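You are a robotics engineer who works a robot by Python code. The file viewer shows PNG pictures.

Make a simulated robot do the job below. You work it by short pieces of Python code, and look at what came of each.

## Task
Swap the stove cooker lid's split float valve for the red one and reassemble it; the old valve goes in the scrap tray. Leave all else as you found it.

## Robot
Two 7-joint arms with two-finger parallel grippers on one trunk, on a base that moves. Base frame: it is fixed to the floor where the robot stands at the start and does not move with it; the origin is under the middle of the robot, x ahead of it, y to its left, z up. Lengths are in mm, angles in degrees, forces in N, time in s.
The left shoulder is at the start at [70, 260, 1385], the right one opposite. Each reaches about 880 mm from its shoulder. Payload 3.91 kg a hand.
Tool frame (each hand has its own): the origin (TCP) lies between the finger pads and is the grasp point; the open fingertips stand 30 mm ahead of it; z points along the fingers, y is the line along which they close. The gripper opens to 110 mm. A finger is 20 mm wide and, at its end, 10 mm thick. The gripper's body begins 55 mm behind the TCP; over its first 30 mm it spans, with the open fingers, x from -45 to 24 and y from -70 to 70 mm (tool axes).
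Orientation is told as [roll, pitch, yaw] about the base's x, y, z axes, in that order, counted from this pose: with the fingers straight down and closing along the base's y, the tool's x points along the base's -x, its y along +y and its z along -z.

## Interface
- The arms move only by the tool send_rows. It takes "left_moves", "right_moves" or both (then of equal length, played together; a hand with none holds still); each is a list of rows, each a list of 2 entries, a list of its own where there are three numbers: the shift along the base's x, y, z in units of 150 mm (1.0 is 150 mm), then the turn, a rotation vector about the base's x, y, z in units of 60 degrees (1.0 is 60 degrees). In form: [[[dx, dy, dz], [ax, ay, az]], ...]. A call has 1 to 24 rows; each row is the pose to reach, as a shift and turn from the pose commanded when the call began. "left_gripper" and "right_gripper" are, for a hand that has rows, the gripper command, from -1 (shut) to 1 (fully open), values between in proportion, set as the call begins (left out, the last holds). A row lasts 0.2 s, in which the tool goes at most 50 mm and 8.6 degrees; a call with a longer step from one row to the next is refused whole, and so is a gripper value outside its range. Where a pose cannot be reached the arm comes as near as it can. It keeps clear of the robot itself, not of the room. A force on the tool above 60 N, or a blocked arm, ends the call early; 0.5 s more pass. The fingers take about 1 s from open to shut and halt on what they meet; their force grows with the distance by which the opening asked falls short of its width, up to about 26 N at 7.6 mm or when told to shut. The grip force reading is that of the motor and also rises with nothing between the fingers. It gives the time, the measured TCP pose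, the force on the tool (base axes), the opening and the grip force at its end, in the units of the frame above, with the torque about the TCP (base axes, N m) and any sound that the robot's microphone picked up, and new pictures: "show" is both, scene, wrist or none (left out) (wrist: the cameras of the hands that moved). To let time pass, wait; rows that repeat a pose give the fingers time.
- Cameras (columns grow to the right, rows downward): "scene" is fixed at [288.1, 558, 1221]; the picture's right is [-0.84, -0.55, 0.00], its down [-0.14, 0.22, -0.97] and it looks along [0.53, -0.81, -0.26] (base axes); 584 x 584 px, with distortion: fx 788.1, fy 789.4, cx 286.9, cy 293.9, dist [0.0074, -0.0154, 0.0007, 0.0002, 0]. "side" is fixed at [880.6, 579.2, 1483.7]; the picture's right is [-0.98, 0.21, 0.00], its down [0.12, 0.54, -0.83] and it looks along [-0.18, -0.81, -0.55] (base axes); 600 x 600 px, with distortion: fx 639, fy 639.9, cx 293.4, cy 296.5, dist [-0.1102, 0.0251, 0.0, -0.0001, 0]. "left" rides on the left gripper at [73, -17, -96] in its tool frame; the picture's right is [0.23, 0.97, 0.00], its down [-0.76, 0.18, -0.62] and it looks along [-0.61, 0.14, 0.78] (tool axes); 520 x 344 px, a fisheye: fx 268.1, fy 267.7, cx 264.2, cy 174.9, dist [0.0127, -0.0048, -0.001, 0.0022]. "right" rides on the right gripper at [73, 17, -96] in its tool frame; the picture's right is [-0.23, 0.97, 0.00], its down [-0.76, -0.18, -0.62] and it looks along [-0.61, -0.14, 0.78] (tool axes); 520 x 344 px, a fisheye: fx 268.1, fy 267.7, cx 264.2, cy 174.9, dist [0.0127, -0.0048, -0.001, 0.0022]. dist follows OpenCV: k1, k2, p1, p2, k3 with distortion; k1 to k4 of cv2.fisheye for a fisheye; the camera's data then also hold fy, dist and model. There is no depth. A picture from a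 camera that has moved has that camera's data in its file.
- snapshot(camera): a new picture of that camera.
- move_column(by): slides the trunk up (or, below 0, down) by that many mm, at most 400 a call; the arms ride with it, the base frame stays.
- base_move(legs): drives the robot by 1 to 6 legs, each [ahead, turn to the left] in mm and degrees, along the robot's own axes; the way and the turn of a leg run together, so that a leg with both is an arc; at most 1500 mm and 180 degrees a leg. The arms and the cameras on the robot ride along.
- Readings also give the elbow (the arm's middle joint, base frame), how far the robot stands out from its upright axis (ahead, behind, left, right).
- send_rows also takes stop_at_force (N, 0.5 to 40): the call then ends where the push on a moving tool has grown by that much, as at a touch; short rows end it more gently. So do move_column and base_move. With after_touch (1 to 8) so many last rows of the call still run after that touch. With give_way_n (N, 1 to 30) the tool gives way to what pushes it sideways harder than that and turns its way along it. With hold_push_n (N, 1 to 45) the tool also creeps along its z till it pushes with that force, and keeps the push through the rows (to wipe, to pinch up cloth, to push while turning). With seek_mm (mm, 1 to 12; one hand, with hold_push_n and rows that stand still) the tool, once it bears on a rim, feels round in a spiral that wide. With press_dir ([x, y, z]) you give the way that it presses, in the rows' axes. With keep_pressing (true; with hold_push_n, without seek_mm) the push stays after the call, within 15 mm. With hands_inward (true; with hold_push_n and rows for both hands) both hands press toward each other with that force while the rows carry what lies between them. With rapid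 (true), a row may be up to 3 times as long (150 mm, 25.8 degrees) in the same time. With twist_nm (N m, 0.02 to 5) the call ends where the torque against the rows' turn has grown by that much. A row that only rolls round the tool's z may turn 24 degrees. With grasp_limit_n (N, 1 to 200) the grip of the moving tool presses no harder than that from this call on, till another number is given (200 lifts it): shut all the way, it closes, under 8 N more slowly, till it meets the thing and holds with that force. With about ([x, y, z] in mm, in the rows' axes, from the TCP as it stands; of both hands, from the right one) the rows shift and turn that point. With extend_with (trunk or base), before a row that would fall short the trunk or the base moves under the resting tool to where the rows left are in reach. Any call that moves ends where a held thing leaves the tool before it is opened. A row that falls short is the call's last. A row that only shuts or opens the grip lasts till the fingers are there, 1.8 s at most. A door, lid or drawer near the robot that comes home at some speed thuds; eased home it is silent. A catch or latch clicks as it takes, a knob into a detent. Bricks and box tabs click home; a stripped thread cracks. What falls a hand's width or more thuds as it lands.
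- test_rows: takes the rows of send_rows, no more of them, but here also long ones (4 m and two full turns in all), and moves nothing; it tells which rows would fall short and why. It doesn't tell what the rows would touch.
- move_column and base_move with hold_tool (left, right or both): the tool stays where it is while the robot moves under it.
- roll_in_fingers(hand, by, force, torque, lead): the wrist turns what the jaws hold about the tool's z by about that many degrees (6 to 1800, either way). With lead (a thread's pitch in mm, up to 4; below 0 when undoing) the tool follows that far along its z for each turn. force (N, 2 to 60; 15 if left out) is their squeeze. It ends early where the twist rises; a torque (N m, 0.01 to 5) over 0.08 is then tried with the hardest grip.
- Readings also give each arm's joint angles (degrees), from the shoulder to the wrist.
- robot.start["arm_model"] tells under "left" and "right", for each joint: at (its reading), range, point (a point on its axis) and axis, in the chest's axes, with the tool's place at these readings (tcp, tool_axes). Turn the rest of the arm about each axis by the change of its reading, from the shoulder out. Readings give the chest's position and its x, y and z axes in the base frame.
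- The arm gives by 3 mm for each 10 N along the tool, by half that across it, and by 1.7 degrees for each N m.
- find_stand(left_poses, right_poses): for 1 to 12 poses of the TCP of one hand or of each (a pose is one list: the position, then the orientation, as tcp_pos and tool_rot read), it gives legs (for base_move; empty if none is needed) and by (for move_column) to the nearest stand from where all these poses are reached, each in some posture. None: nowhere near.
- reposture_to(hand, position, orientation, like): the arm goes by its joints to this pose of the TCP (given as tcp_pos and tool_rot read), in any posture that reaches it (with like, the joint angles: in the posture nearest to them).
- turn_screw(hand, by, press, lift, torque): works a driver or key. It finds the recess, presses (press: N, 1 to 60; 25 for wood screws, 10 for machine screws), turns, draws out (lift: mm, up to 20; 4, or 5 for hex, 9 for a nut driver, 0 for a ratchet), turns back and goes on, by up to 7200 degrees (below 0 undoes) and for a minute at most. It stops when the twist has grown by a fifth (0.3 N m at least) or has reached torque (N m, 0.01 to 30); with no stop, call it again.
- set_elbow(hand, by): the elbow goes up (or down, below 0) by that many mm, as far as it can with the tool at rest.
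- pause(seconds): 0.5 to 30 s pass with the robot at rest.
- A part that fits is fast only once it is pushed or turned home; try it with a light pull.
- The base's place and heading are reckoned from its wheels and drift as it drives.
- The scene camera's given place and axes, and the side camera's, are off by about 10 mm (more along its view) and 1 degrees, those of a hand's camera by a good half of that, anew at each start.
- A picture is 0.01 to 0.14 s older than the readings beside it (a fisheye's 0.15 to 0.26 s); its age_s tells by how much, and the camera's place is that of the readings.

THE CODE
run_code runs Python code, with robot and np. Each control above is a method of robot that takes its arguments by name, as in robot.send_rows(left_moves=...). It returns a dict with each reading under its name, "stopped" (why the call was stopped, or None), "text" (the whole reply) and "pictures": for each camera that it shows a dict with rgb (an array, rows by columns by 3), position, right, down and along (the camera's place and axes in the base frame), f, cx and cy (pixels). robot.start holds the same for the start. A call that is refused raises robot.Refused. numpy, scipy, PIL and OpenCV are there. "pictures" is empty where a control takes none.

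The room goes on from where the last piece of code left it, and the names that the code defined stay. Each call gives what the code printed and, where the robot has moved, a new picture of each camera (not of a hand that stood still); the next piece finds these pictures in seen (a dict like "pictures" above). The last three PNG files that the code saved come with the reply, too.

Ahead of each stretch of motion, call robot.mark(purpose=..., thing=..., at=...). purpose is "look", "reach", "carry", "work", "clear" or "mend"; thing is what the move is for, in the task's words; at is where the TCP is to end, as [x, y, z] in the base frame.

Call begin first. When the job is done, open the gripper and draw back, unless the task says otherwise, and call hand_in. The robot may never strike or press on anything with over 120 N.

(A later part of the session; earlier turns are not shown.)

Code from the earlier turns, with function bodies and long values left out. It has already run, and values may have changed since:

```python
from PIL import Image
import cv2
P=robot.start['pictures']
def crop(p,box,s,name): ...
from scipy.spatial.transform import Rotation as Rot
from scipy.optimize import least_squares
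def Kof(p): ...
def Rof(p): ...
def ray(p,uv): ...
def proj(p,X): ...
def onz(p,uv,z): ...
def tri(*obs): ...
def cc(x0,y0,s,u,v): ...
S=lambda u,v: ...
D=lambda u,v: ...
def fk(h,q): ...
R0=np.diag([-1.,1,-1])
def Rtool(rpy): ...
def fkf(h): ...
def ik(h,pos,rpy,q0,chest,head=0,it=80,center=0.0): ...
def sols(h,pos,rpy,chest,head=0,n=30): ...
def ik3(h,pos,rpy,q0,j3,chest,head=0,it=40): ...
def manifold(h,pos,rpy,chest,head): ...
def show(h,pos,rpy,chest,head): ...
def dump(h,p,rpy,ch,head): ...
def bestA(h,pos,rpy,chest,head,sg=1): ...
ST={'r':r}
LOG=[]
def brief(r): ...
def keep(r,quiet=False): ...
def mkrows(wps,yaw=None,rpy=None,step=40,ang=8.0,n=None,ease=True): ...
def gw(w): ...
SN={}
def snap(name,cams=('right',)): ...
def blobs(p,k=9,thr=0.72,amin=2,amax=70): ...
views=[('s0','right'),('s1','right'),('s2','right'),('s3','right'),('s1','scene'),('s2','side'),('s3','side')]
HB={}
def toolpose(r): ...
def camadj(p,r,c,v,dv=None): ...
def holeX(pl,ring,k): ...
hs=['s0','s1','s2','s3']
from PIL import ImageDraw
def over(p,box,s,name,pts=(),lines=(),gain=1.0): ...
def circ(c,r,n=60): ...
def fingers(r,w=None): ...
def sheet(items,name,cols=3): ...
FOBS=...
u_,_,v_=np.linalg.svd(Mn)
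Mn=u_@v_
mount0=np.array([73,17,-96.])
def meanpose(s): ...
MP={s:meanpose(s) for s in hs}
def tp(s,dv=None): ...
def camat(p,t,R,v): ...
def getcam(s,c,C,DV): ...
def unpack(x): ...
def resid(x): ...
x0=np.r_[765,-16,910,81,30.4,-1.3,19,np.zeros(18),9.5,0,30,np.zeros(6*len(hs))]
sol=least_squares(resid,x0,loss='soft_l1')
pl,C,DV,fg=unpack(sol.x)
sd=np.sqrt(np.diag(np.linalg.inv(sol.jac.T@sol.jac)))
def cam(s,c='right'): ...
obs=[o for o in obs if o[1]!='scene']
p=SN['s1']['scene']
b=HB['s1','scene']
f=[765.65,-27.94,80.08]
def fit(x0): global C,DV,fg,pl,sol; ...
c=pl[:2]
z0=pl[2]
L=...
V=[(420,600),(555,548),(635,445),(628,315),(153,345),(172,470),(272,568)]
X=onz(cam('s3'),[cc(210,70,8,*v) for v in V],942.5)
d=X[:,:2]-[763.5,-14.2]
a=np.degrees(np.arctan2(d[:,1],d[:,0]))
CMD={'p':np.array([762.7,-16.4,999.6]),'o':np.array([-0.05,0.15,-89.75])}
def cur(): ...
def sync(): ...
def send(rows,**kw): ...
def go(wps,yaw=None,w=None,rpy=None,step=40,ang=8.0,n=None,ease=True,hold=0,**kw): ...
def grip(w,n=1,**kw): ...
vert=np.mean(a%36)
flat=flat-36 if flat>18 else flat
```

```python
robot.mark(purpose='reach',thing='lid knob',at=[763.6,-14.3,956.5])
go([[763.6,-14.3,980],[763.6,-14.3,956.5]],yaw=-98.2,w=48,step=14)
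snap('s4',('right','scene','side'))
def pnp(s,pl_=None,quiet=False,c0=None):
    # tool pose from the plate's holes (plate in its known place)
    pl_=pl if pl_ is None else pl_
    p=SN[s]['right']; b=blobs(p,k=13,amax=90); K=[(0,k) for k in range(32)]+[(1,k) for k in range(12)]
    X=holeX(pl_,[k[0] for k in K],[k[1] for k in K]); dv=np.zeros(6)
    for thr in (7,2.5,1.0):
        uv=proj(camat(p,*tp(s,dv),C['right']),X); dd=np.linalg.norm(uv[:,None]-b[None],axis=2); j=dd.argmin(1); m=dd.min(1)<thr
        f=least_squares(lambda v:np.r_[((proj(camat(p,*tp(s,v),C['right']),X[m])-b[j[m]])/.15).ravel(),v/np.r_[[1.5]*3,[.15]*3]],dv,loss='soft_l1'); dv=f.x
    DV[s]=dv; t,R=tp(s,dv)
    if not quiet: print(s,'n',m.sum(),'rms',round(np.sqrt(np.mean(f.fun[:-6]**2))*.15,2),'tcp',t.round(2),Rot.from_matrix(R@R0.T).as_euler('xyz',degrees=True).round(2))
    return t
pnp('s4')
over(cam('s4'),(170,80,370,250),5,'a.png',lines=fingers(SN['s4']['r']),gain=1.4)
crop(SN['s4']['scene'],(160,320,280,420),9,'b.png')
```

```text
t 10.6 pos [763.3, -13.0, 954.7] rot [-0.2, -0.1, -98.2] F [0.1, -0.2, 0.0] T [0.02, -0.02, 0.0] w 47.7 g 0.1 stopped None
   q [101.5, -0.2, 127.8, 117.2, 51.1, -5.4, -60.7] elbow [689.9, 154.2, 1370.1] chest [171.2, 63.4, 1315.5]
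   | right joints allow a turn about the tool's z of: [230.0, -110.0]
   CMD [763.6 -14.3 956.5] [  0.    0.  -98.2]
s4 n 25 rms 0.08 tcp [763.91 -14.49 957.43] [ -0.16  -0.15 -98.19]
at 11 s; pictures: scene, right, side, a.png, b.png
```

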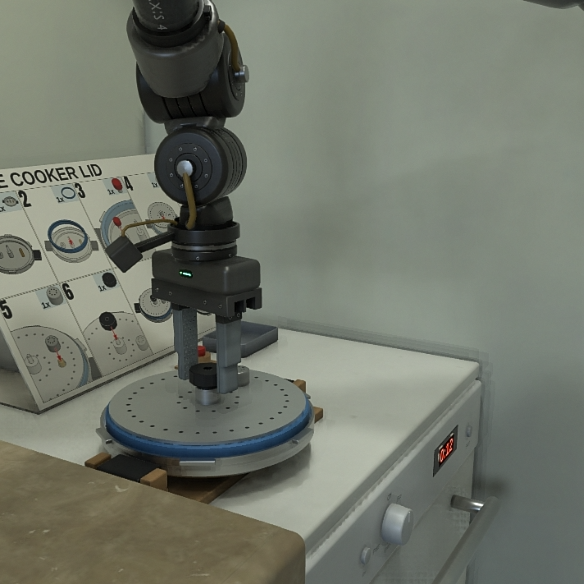

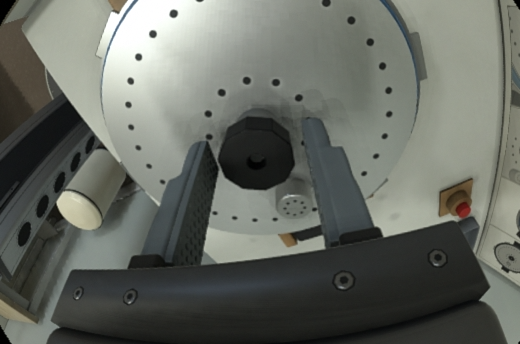

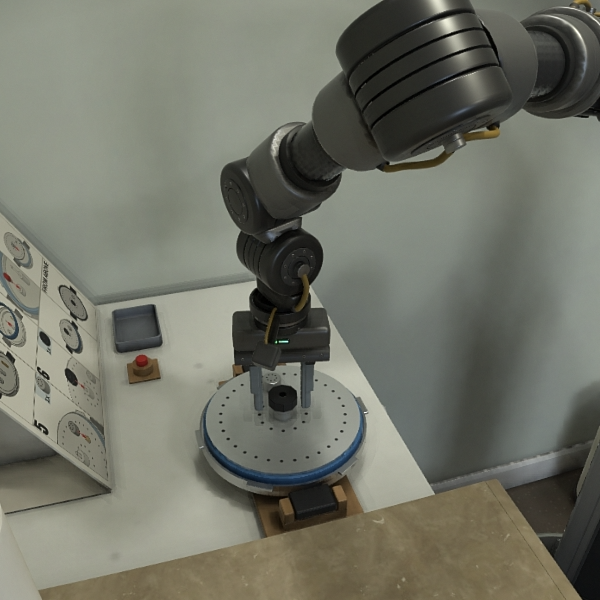

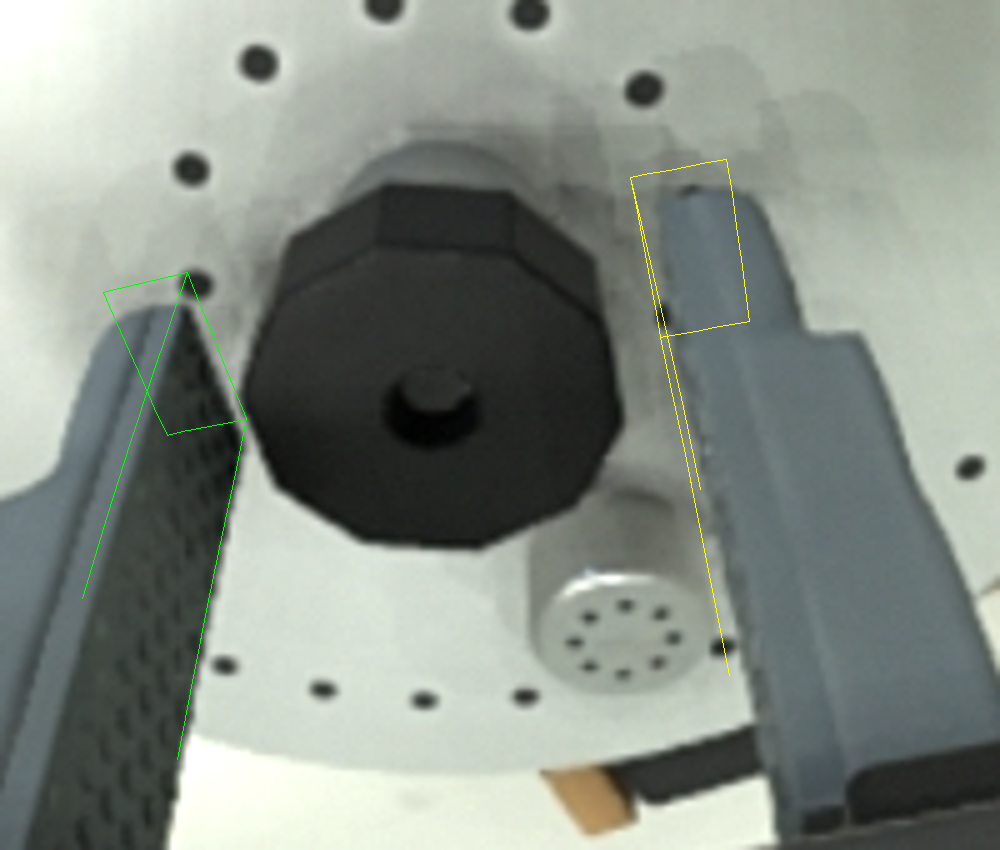

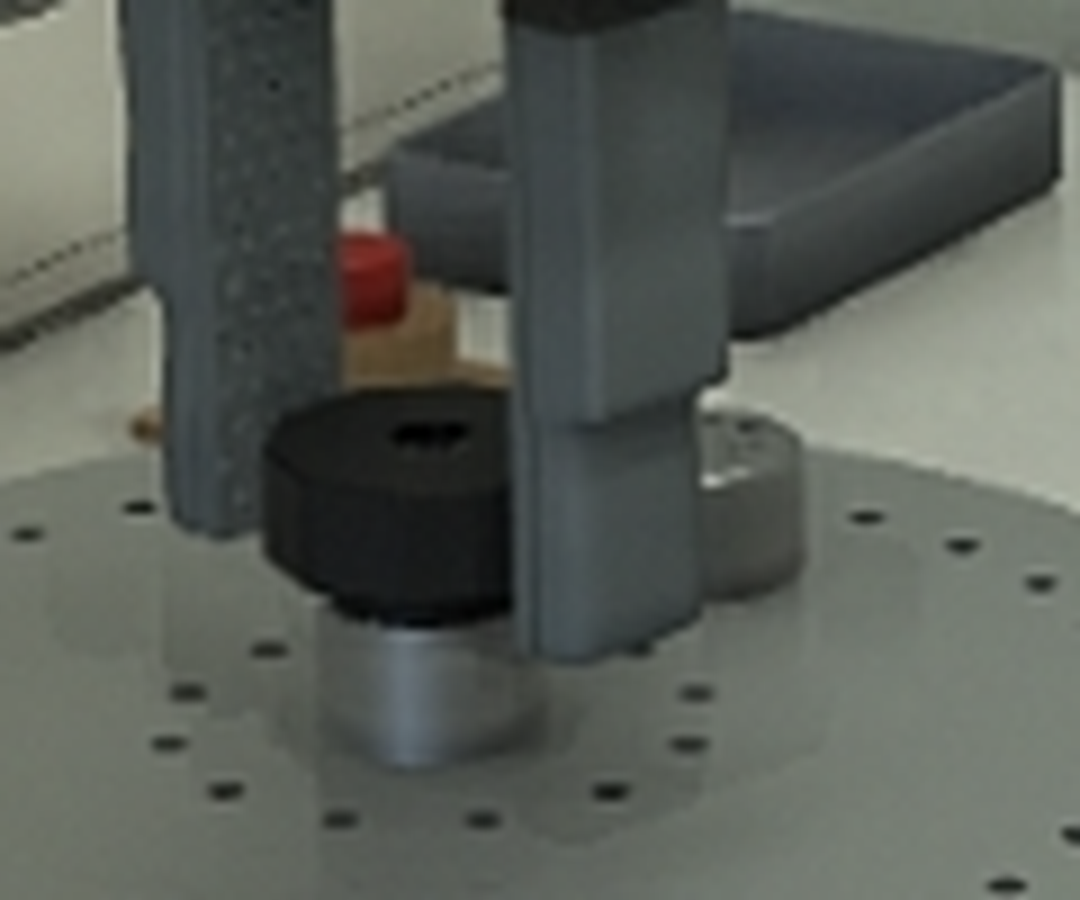

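```python
robot.mark(purpose='work',thing='lid knob (unscrew)',at=[763.6,-14.3,961])
r=keep(robot.roll_in_fingers(hand='right',by=-720,force=20,torque=1.0,lead=-2.0))
print({k:v for k,v in r.items() if not k.startswith(('left_','right_','chest','text','pictures'))})
snap('s5',('right','scene','side')); pnp('s5')
crop(SN['s5']['right'],(150,70,370,250),4.5,'a.png')
crop(SN['s5']['scene'],(160,320,280,420),9,'b.png')
```

```text
t 69.7 pos [763.5, -13.0, 961.0] rot [0.3, -0.6, -98.2] F [0.2, -0.5, -0.1] T [-0.02, 0.01, -0.01] w 57.0 g 0.1 stopped None
   q [87.7, -8.6, 104.7, 117.5, 76.9, -9.1, -57.7] elbow [659.3, 193.9, 1279.8] chest [171.2, 62.8, 1303.1]
   | fingers rolled: -720.0
   | strokes: 6
{'stopped': None, 't': 69.7, 'trunk travel left (down, up)': [-814.0, 126.0], 'robot x, y, heading': [169.9, 62.4, 42.1], 'stands out': [654.0, 284.0, 424.0, 513.0], 'fingers rolled': -720.0, 'strokes': 6}
s5 n 28 rms 0.16 tcp [763.55 -14.72 959.23] [  0.54  -0.49 -98.37]
at 70 s; pictures: scene, right, side, a.png, b.png
```

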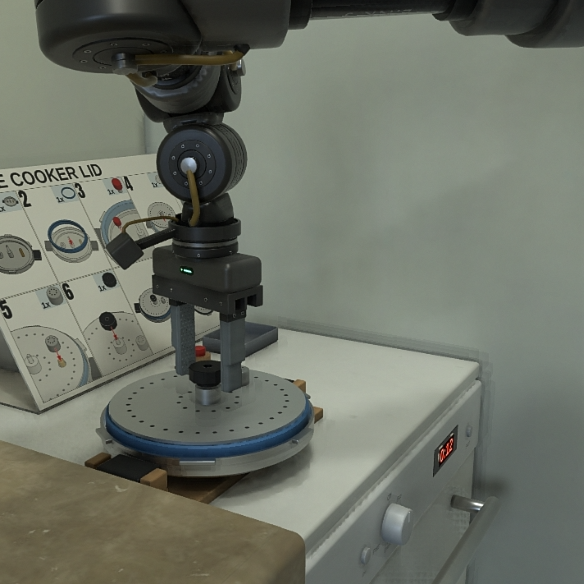

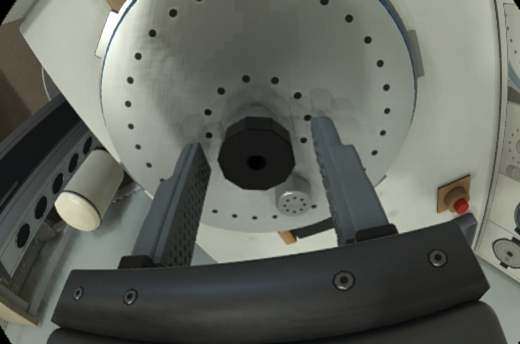

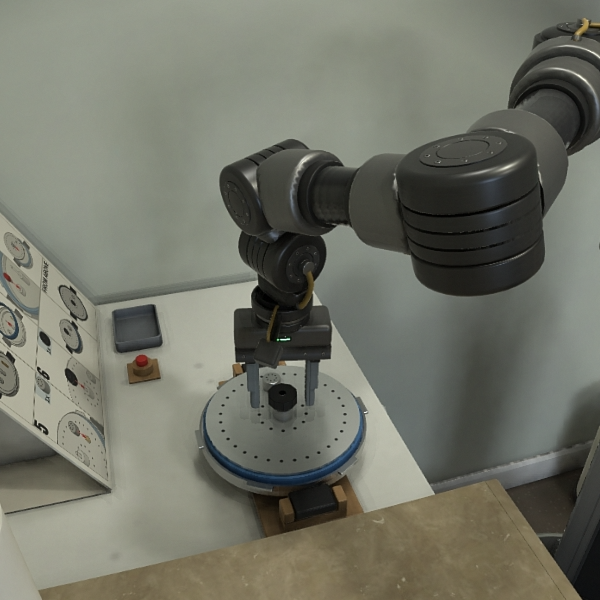

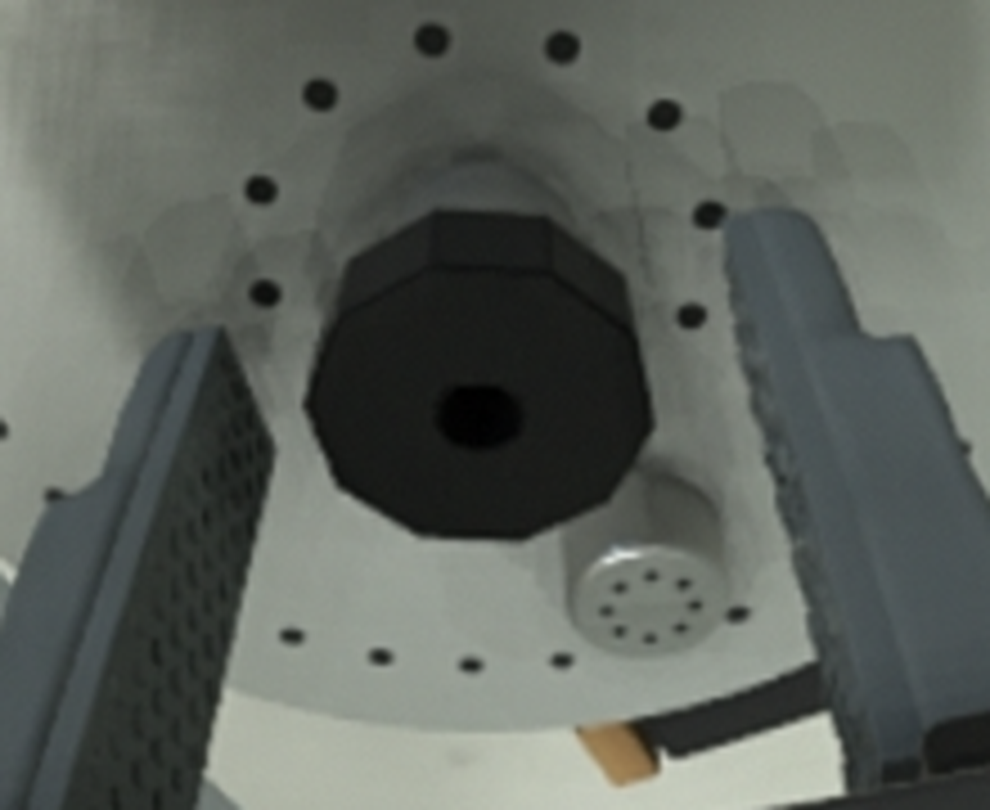

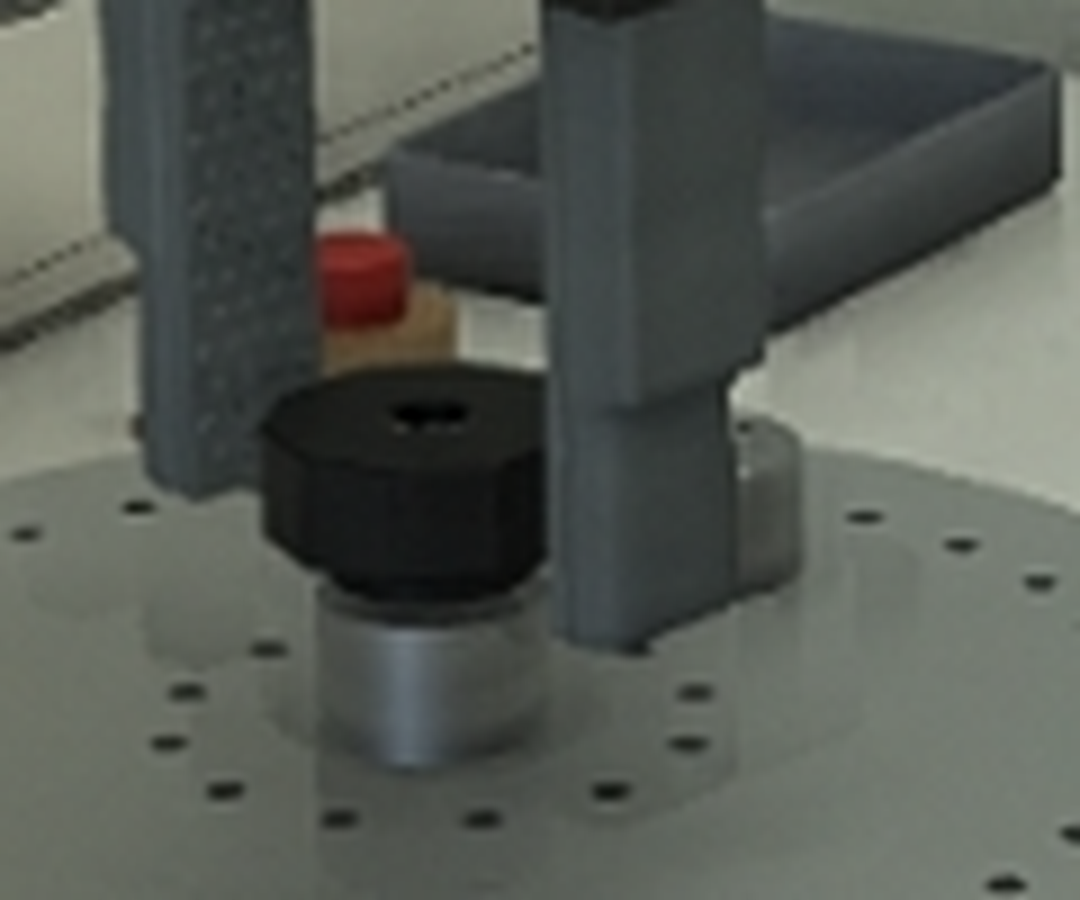

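```python
def zon(p,uv,c):
    d=ray(p,uv); o=p['position']; t=np.dot(np.array(c)-o[:2],d[:2])/np.dot(d[:2],d[:2]); X=o+t*d; return round(X[2],2),round(float(np.linalg.norm(X[:2]-c)),2)
ax=np.array([763.6,-14.3])
print('knob top before',zon(cam('s4','scene'),cc(160,320,9,430,435),ax),'after',zon(cam('s5','scene'),cc(160,320,9,430,412),ax))
print('hand cam',zon(cam('s4'),cc(170,80,5,433,408),ax),zon(cam('s5'),cc(150,70,4.5,479,415),ax))
print('stud top',zon(cam('s4'),cc(170,80,5,436,381),ax),zon(cam('s3'),cc(210,70,8,396,372),ax))
over(cam('s4'),(235,140,280,185),20,'a.png',gain=3,lines=[circ([*ax,942.5],4.5),circ([*ax,936],4)])
over(cam('s5'),(235,140,280,185),20,'b.png',gain=5,lines=[circ([*ax,945.3],4.5),circ([*ax,936],4)])
crop(SN['s0']['scene'],(85,290,135,365),12,'c.png')
```

```text
knob top before (np.float64(942.62), 0.16) after (np.float64(945.34), 0.21)
hand cam (np.float64(942.3), 0.24) (np.float64(945.15), 0.13)
stud top (np.float64(937.7), 0.43) (np.float64(939.35), 0.09)
at 70 s; pictures: a.png, b.png, c.png
```

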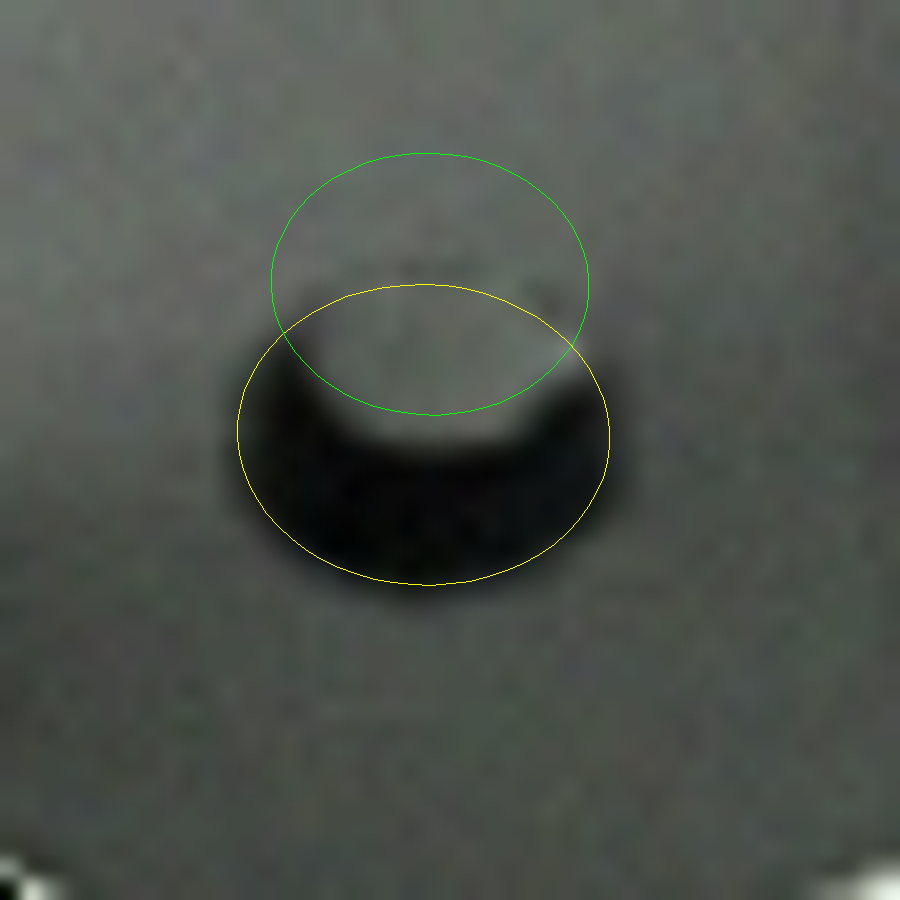

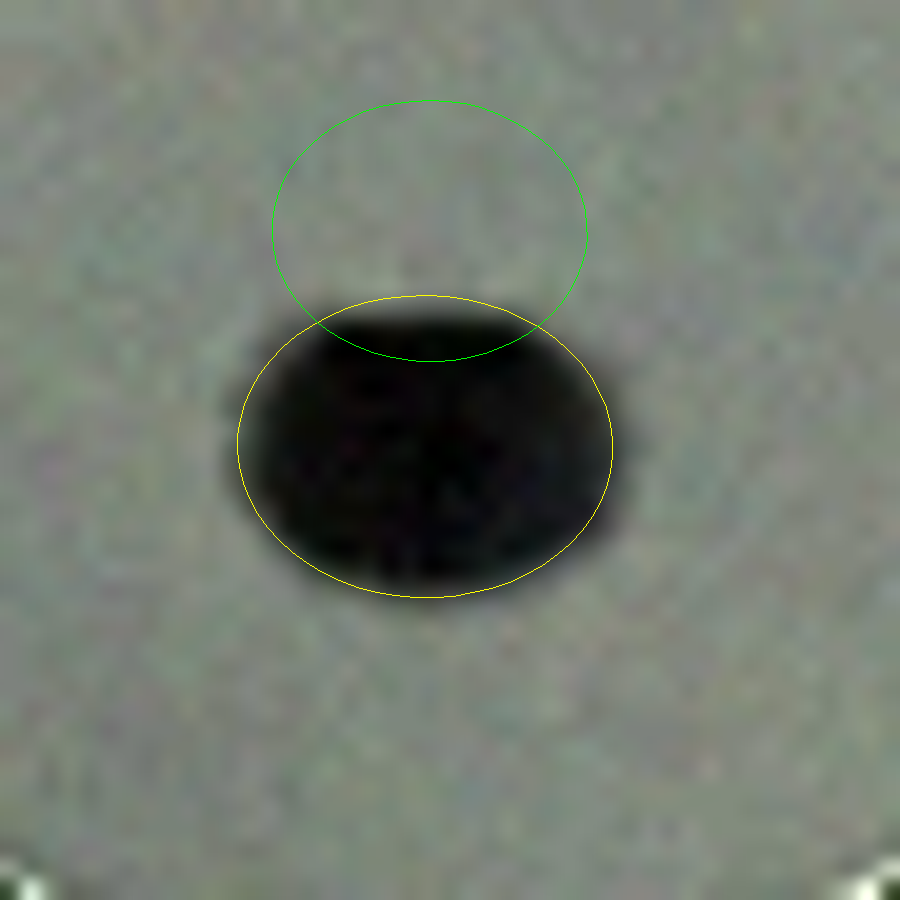

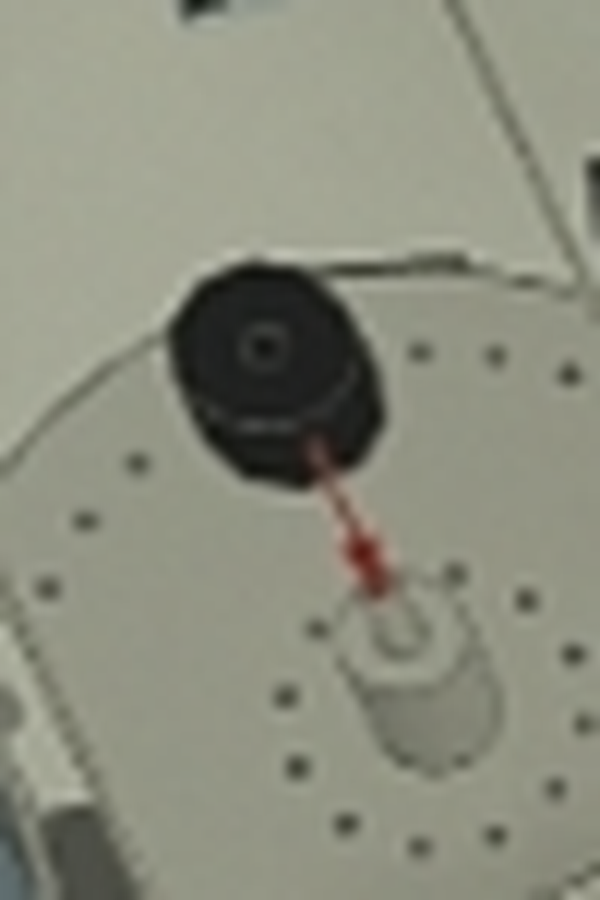

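```python
CMD['p']=np.array([763.55,-14.6,959.4]); CMD['o']=np.array([0.42,-0.55,-98.3])
robot.mark(purpose='work',thing='lid knob (unscrew)',at=[763.6,-14.3,965])
go([[763.6,-14.3,959.8]],yaw=-98.2,w=46,n=1)
r=keep(robot.roll_in_fingers(hand='right',by=-1440,force=15,torque=0.6,lead=-1.5))
snap('s6',('right','scene','side')); pnp('s6')
crop(SN['s6']['right'],(150,70,370,250),4.5,'a.png')
crop(SN['s6']['scene'],(160,320,280,420),9,'b.png')
```

```text
t 70.5 pos [762.3, -13.0, 960.8] rot [0.2, -0.1, -98.2] F [-1.0, -0.6, -0.6] T [0.02, 0.01, -0.04] w 46.0 g 0.1 stopped None
   q [88.3, -8.0, 106.5, 117.0, 75.6, -9.2, -57.7] elbow [659.8, 187.9, 1288.2] chest [171.5, 64.9, 1307.7]
   | right joints allow a turn about the tool's z of: [230.0, -110.0]
   CMD [763.6 -14.3 959.8] [  0.    0.  -98.2]
t 129.7 pos [764.8, -13.0, 968.0] rot [0.2, 0.6, -7.8] F [-0.3, 0.9, 0.0] T [-0.02, 0.02, 0.02] w 37.1 g 15.0 stopped it has come off its thread and is still held
   q [88.3, -7.6, 104.2, 117.0, 78.3, -7.6, -148.8] elbow [663.2, 189.7, 1287.4] chest [170.7, 64.8, 1306.7]
   | fingers rolled: -810.0
   | strokes: 6
   | stopped: it has come off its thread and is still held
s6 n 27 rms 0.07 tcp [764.15 -14.98 967.54] [ 0.18  0.66 -8.02]
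at 130 s; pictures: scene, right, side, a.png, b.png
```

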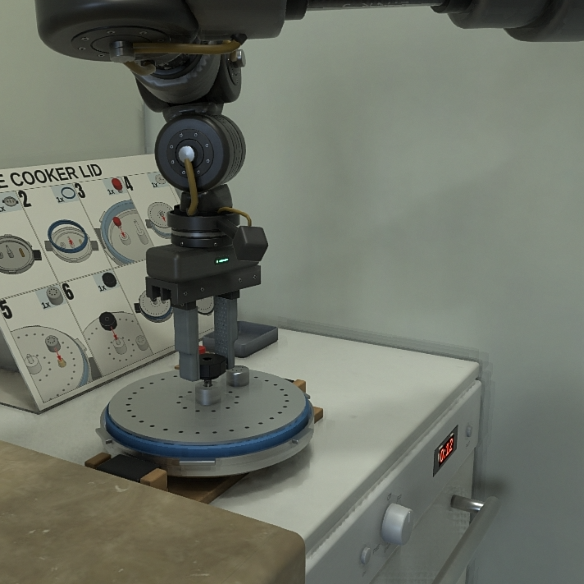

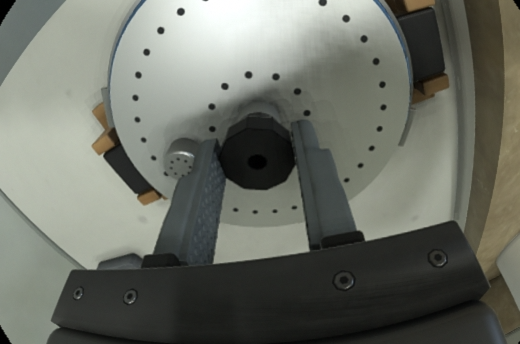

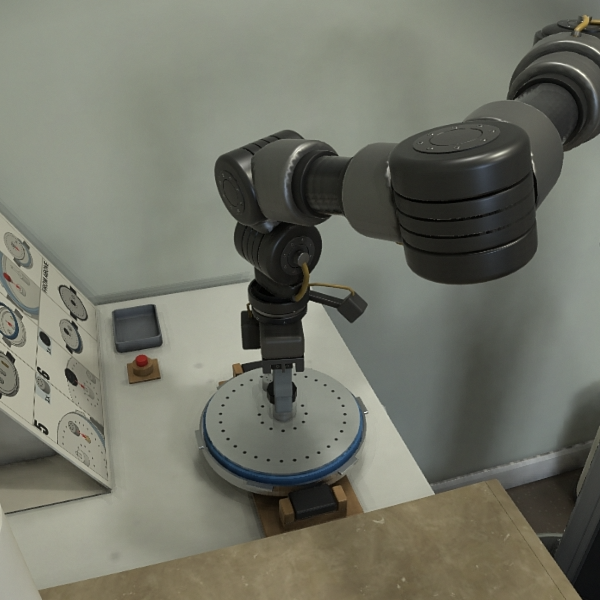

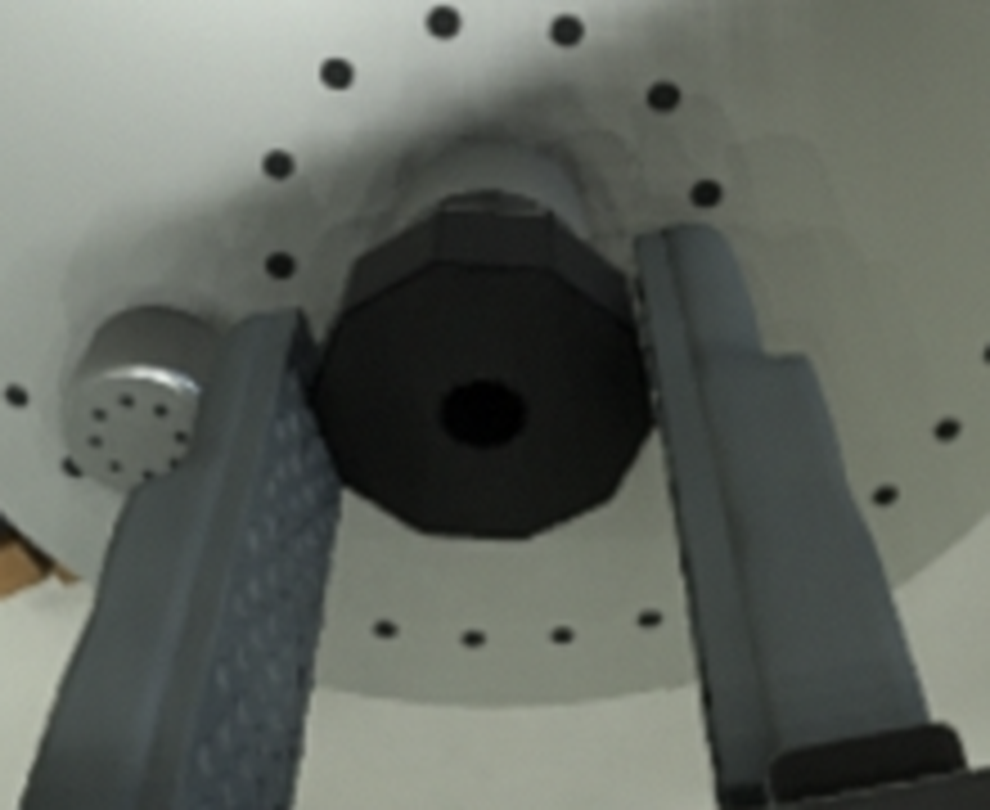

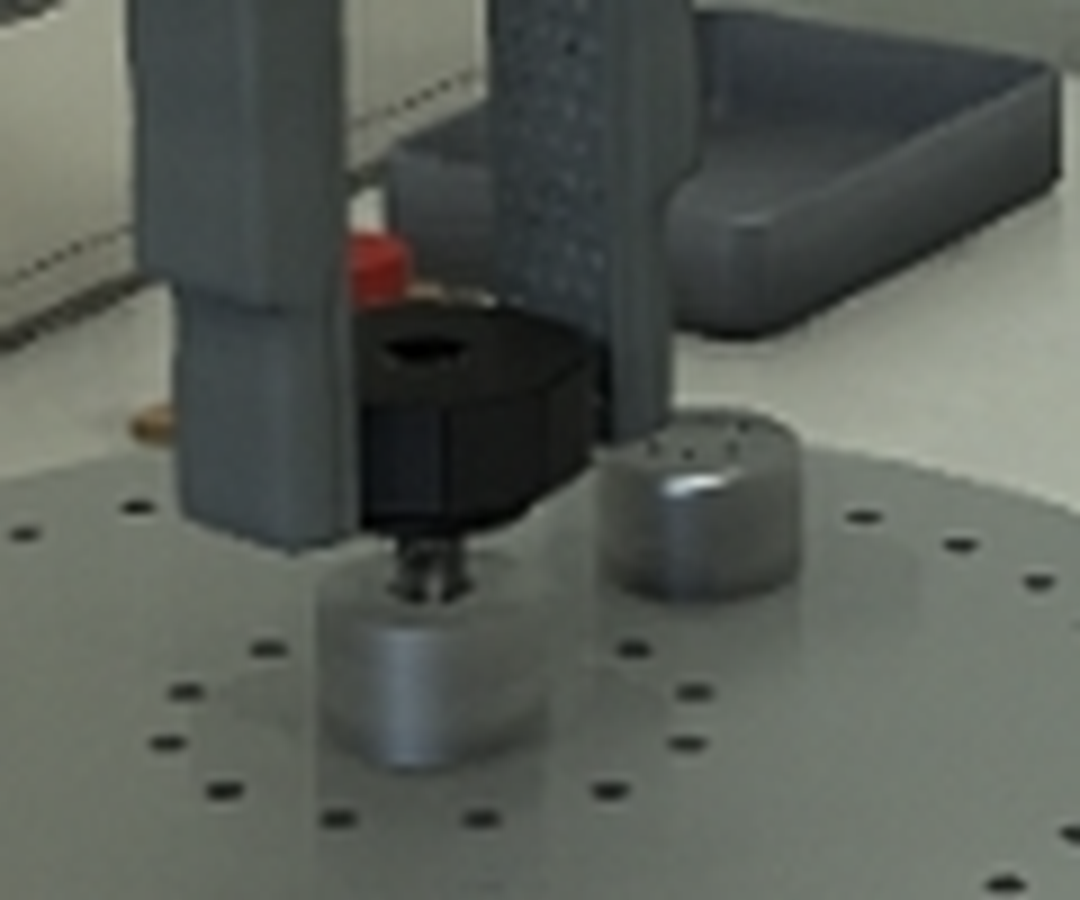

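```python
print('knob top',zon(cam('s6','scene'),cc(160,320,9,426,347),ax))
sc,sd_=cam('s6','scene'),cam('s6','side')
print('table corner',tri((sc,(479,362)),(sd_,(303,273))), 'sheet corner',tri((sc,(40,413)),(sd_,(110,491))))
print('holder corner',tri((sc,cc(150,290,8,200,628)),(sd_,D(118,375)[1])))
print('stain',tri((cam('s2'),cc(0,0,2.5,408,559)),(sd_,D(394,302)[1])))
print('tray corners',[tri((sc,S(*a)[1]),(sd_,D(*b)[1])) for a,b in [((830,68),(218,58)),((680,45),(50,85)),((690,140),(245,178)),((533,103),(65,213))]])
def ortho(p,z,x0,x1,y0,y1,s,name=None,gain=1.0,grid=50):
    # picture: up = +x, left = +y
    xs=x1-(np.arange(int((x1-x0)*s))+.5)/s; ys=y1-(np.arange(int((y1-y0)*s))+.5)/s
    XX,YY=np.meshgrid(xs,ys,indexing='ij'); uv=proj(p,np.c_[XX.ravel(),YY.ravel(),np.full(XX.size,z)]).reshape(*XX.shape,2).astype(np.float32)
    im=Image.fromarray(np.clip(cv2.remap(p['rgb'],uv[...,0],uv[...,1],cv2.INTER_CUBIC)*gain,0,255).astype(np.uint8)); d=ImageDraw.Draw(im)
    if grid:
        for x in range(int(np.ceil(x0/grid))*grid,int(x1),grid):
            for y in range(int(np.ceil(y0/grid))*grid,int(y1),grid):
                u,v=(y1-y)*s,(x1-x)*s; d.line([u-3,v,u+3,v],fill=(255,0,0)); d.line([u,v-3,u,v+3],fill=(255,0,0))
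            d.text((2,(x1-x)*s-5),str(x),fill=(255,0,0))
        for y in range(int(np.ceil(y0/grid))*grid,int(y1),grid): d.text(((y1-y)*s-10,2),str(y),fill=(255,0,0))
    if name: im.save(name)
    return im
p0=dict(sd_); p0['rgb']=P['side']['rgb']
ortho(p0,850,580,1060,-480,160,1.8,'a.png');
```

```text
knob top (np.float64(953.02), 0.08)
table corner (array([ 635.5, -449.3,  848.2]), [0.5, 0.5]) sheet corner (array([992.1,  16.2, 849.3]), [0.3, 0.3])
holder corner (array([ 966.5, -188.5,  849.3]), [0.1, 0.1])
stain (array([ 859.4, -211.7,  847.9]), [0.3, 0.3])
tray corners [(array([ 919.7, -365.4,  871.6]), [0.2, 0.2]), (array([ 992.2, -367.5,  867.4]), [0.8, 0.8]), (array([ 912.5, -270.9,  871.9]), [1.8, 1.8]), (array([ 983.8, -268.6,  870.8]), [1.0, 1.0])]
at 130 s; pictures: a.png
```

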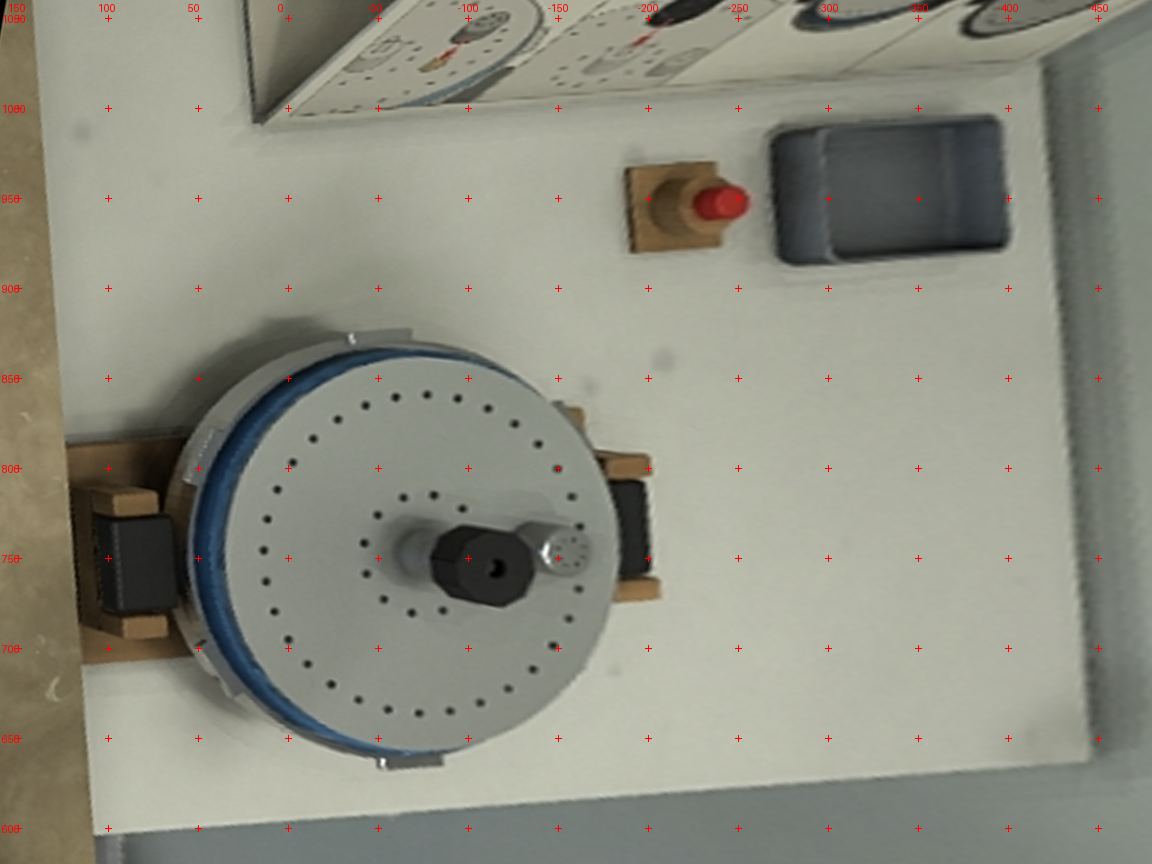

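```python
CMD['p']=np.array([764.2,-14.6,967.6]); CMD['o']=np.array([0.18,0.62,-7.95])
KP=[925,-60]
robot.mark(purpose='carry',thing='lid knob',at=[925,-60,880.5])
wp=[[764.2,-14.6,982],[790,-22,995],[880,-47,985],[925,-60,935],[925,-60,888]]
rows=mkrows(wp,yaw=-90,step=30); print(len(rows),robot.test_rows(right_moves=rows)['text'])
print((np.array([r[0] for r in rows])*150+CMD['p']).round())
```

```text
13 every row is in reach
[[764. -15. 980.]
 [772. -17. 990.]
 [792. -23. 995.]
 [813. -28. 994.]
 [836. -35. 992.]
 [860. -41. 989.]
 [881. -47. 985.]
 [901. -53. 973.]
 [919. -58. 954.]
 [925. -60. 935.]
 [925. -60. 917.]
 [925. -60. 901.]
 [925. -60. 888.]]
at 130 s; pictures: scene, side
```

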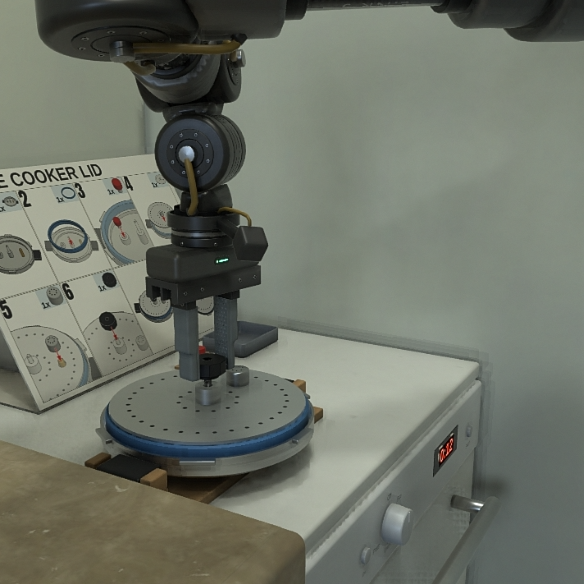

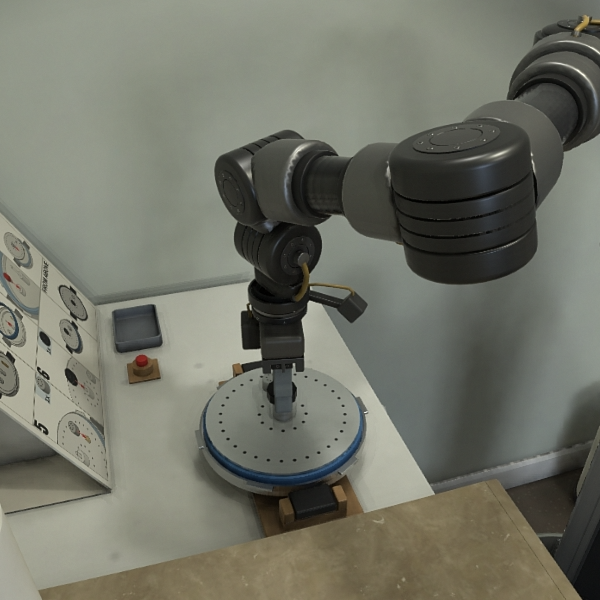

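```python
send(rows)
go([[925,-60,877]],n=6,ease=False,stop_at_force=2.5)
snap('k1',('right','scene','side'))
crop(SN['k1']['right'],(150,70,370,250),4.5,'a.png')
```

```text
t 132.9 pos [923.2, -59.0, 888.5] rot [-0.2, 0.1, -89.7] F [-0.3, 0.1, -0.2] T [0.0, -0.03, -0.01] w 36.9 g 25.6 stopped None
   q [89.1, 18.3, 126.3, 71.8, 55.3, 9.8, -51.6] elbow [752.1, 47.0, 1280.9] chest [170.5, 64.3, 1306.0]
   | right joints allow a turn about the tool's z of: [240.0, -140.0]
   CMD [925. -60. 888.] [  0.   0. -90.]
t 134.4 pos [923.2, -58.9, 883.1] rot [0.0, 0.0, -89.7] F [0.0, 0.3, 1.0] T [0.03, -0.01, 0.01] w 36.9 g 25.2 stopped stopped in row 5 (right hand): the force on the tool changed by as much as was asked; the commanded pose now lies on the row's line, as far along as the tool got
   q [88.3, 18.6, 126.7, 70.9, 55.1, 9.6, -51.2] elbow [753.4, 45.7, 1274.7] chest [170.5, 64.2, 1306.0]
   | right joints allow a turn about the tool's z of: [240.0, -140.0]
   | stopped in row 5 (right hand): the force on the tool changed by as much as was asked; the commanded pose now lies on the row's line, as far along as the tool got
   CMD [923.2 -58.9 883.1] [  0.    0.  -89.7]
at 134 s; pictures: scene, right, side, a.png
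```

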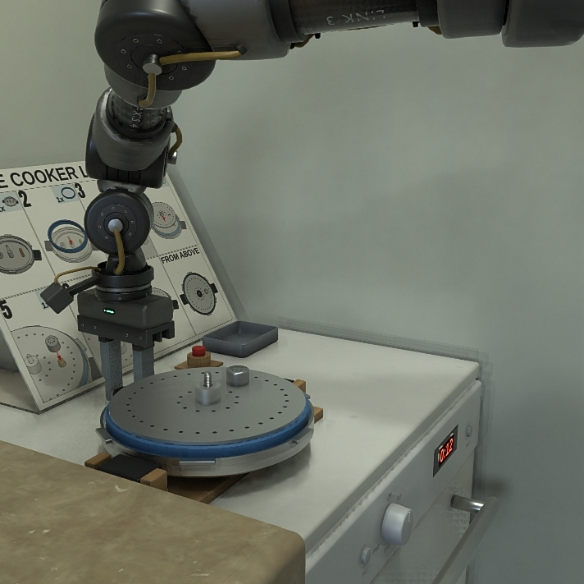

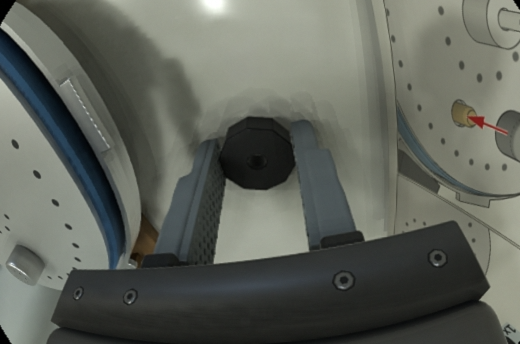

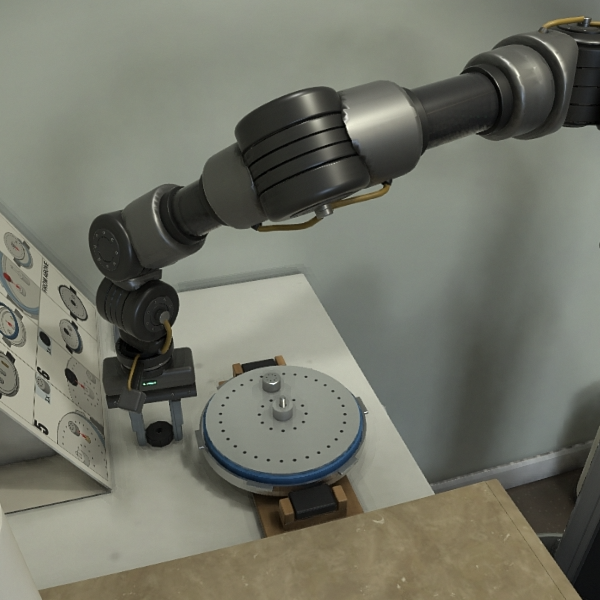

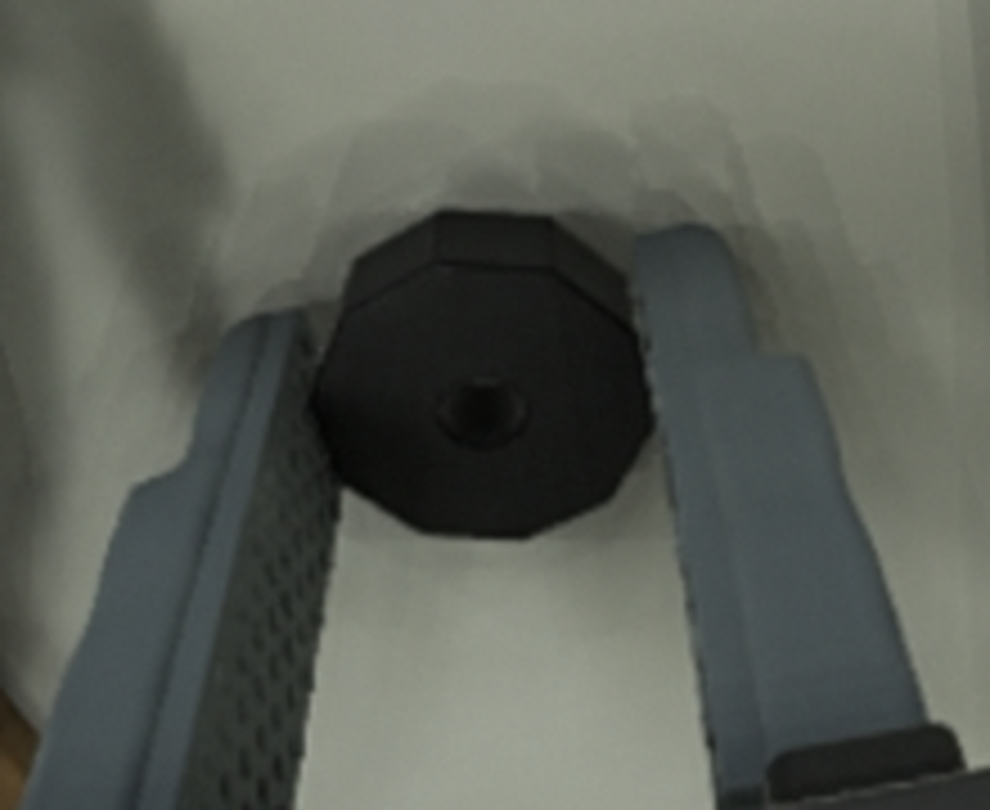

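```python
CMD['p']=np.array([925,-60,882.6]); CMD['o']=np.array([0,0,-90.])
KNOBPARK=CMD['p'].copy()
def send(rows,**kw):
    r=keep(robot.send_rows(right_moves=rows,**kw))
    if any(k in kw for k in ('hold_push_n','give_way_n','extend_with')): sync()
    elif r['stopped']:
        Pts=np.array([[0,0,0]]+[q[0] for q in rows])*150+CMD['p']; m=np.array(r['right_tcp_pos']); best=(1e9,None,None)
        Rv=np.array([[0,0,0]]+[q[1] for q in rows])*60
        for i in range(len(rows)):
            d=Pts[i+1]-Pts[i]; u=np.clip(np.dot(m-Pts[i],d)/max(d@d,1e-9),0,1); X=Pts[i]+u*d
            if np.linalg.norm(X-m)<best[0]: best=(np.linalg.norm(X-m),X,Rv[i]+u*(Rv[i+1]-Rv[i]))
        CMD['p']=best[1]; CMD['o']=(Rot.from_rotvec(np.radians(best[2]))*Rot.from_euler('xyz',CMD['o'],degrees=True)).as_euler('xyz',degrees=True)
    else:
        CMD['p']=CMD['p']+np.array(rows[-1][0])*150
        CMD['o']=(Rot.from_rotvec(np.radians(np.array(rows[-1][1])*60))*Rot.from_euler('xyz',CMD['o'],degrees=True)).as_euler('xyz',degrees=True)
    print('   CMD',CMD['p'].round(2),CMD['o'].round(2))
    return r
def keep(r,quiet=False):
    ST['r']=r; LOG.append(r)
    if not quiet:
        print('t',r['t'],'pos',r['right_tcp_pos'],'rot',r['right_tool_rot'],'F',r['right_wrist_force'],'T',r['right_wrist_torque'],'w',r['right_gripper_width'],'g',r['right_grip_force'],'q',np.round(r['right_joint angles']).astype(int).tolist())
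        known=('t:','left_','right_','trunk travel','robot x','stands out','chest','right joints allow')
        for l in r['text'].split('\n'):
            if not l.startswith(known) or 'mean' in l: print('   |',l)
    return r
robot.mark(purpose='clear',thing='lid knob',at=[925,-60,925])
grip(48)
snap('k2')
robot.mark(purpose='reach',thing='vent cap',at=[767.6,-69.8,964])
go([[925,-60,915],[890,-62,965],[810,-68,980],[767.6,-69.8,964]],step=32)
snap('c1',('right','scene','side')); pnp('c1')
over(cam('c1'),(170,50,370,230),5,'a.png',lines=[circ([767.6,-69.8,925],12),circ([767.6,-69.8,909],12)],pts=[[767.6,-69.8,925]])
crop(SN['c1']['scene'],(170,330,290,420),9,'b.png')
crop(SN['k2']['right'],(150,70,370,250),4.5,'c.png')
```

```text
t 134.9 pos [922.9, -59.2, 883.4] rot [0.0, 0.0, -89.7] F [-0.8, -0.4, 0.4] T [0.01, 0.01, -0.02] w 47.6 g 0.1 q [88, 18, 127, 71, 55, 9, -51]
   | left_mean force: [0.02, 0.18, -0.01]
   | right_mean force: [-0.05, 0.18, 0.45]
   CMD [925.  -60.  882.6] [  0.   0. -90.]
t 137.2 pos [767.8, -67.7, 965.1] rot [0.0, 0.0, -89.6] F [0.2, 0.1, 0.3] T [0.02, 0.0, 0.0] w 47.6 g 0.1 q [99, 4, 117, 119, 62, -5, -78]
   CMD [767.6 -69.8 964. ] [  0.   0. -90.]
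c1 n 25 rms 0.11 tcp [769.32 -68.7  964.94] [ -0.     0.06 -89.8 ]
at 137 s; pictures: scene, right, side, a.png, b.png, c.png
```

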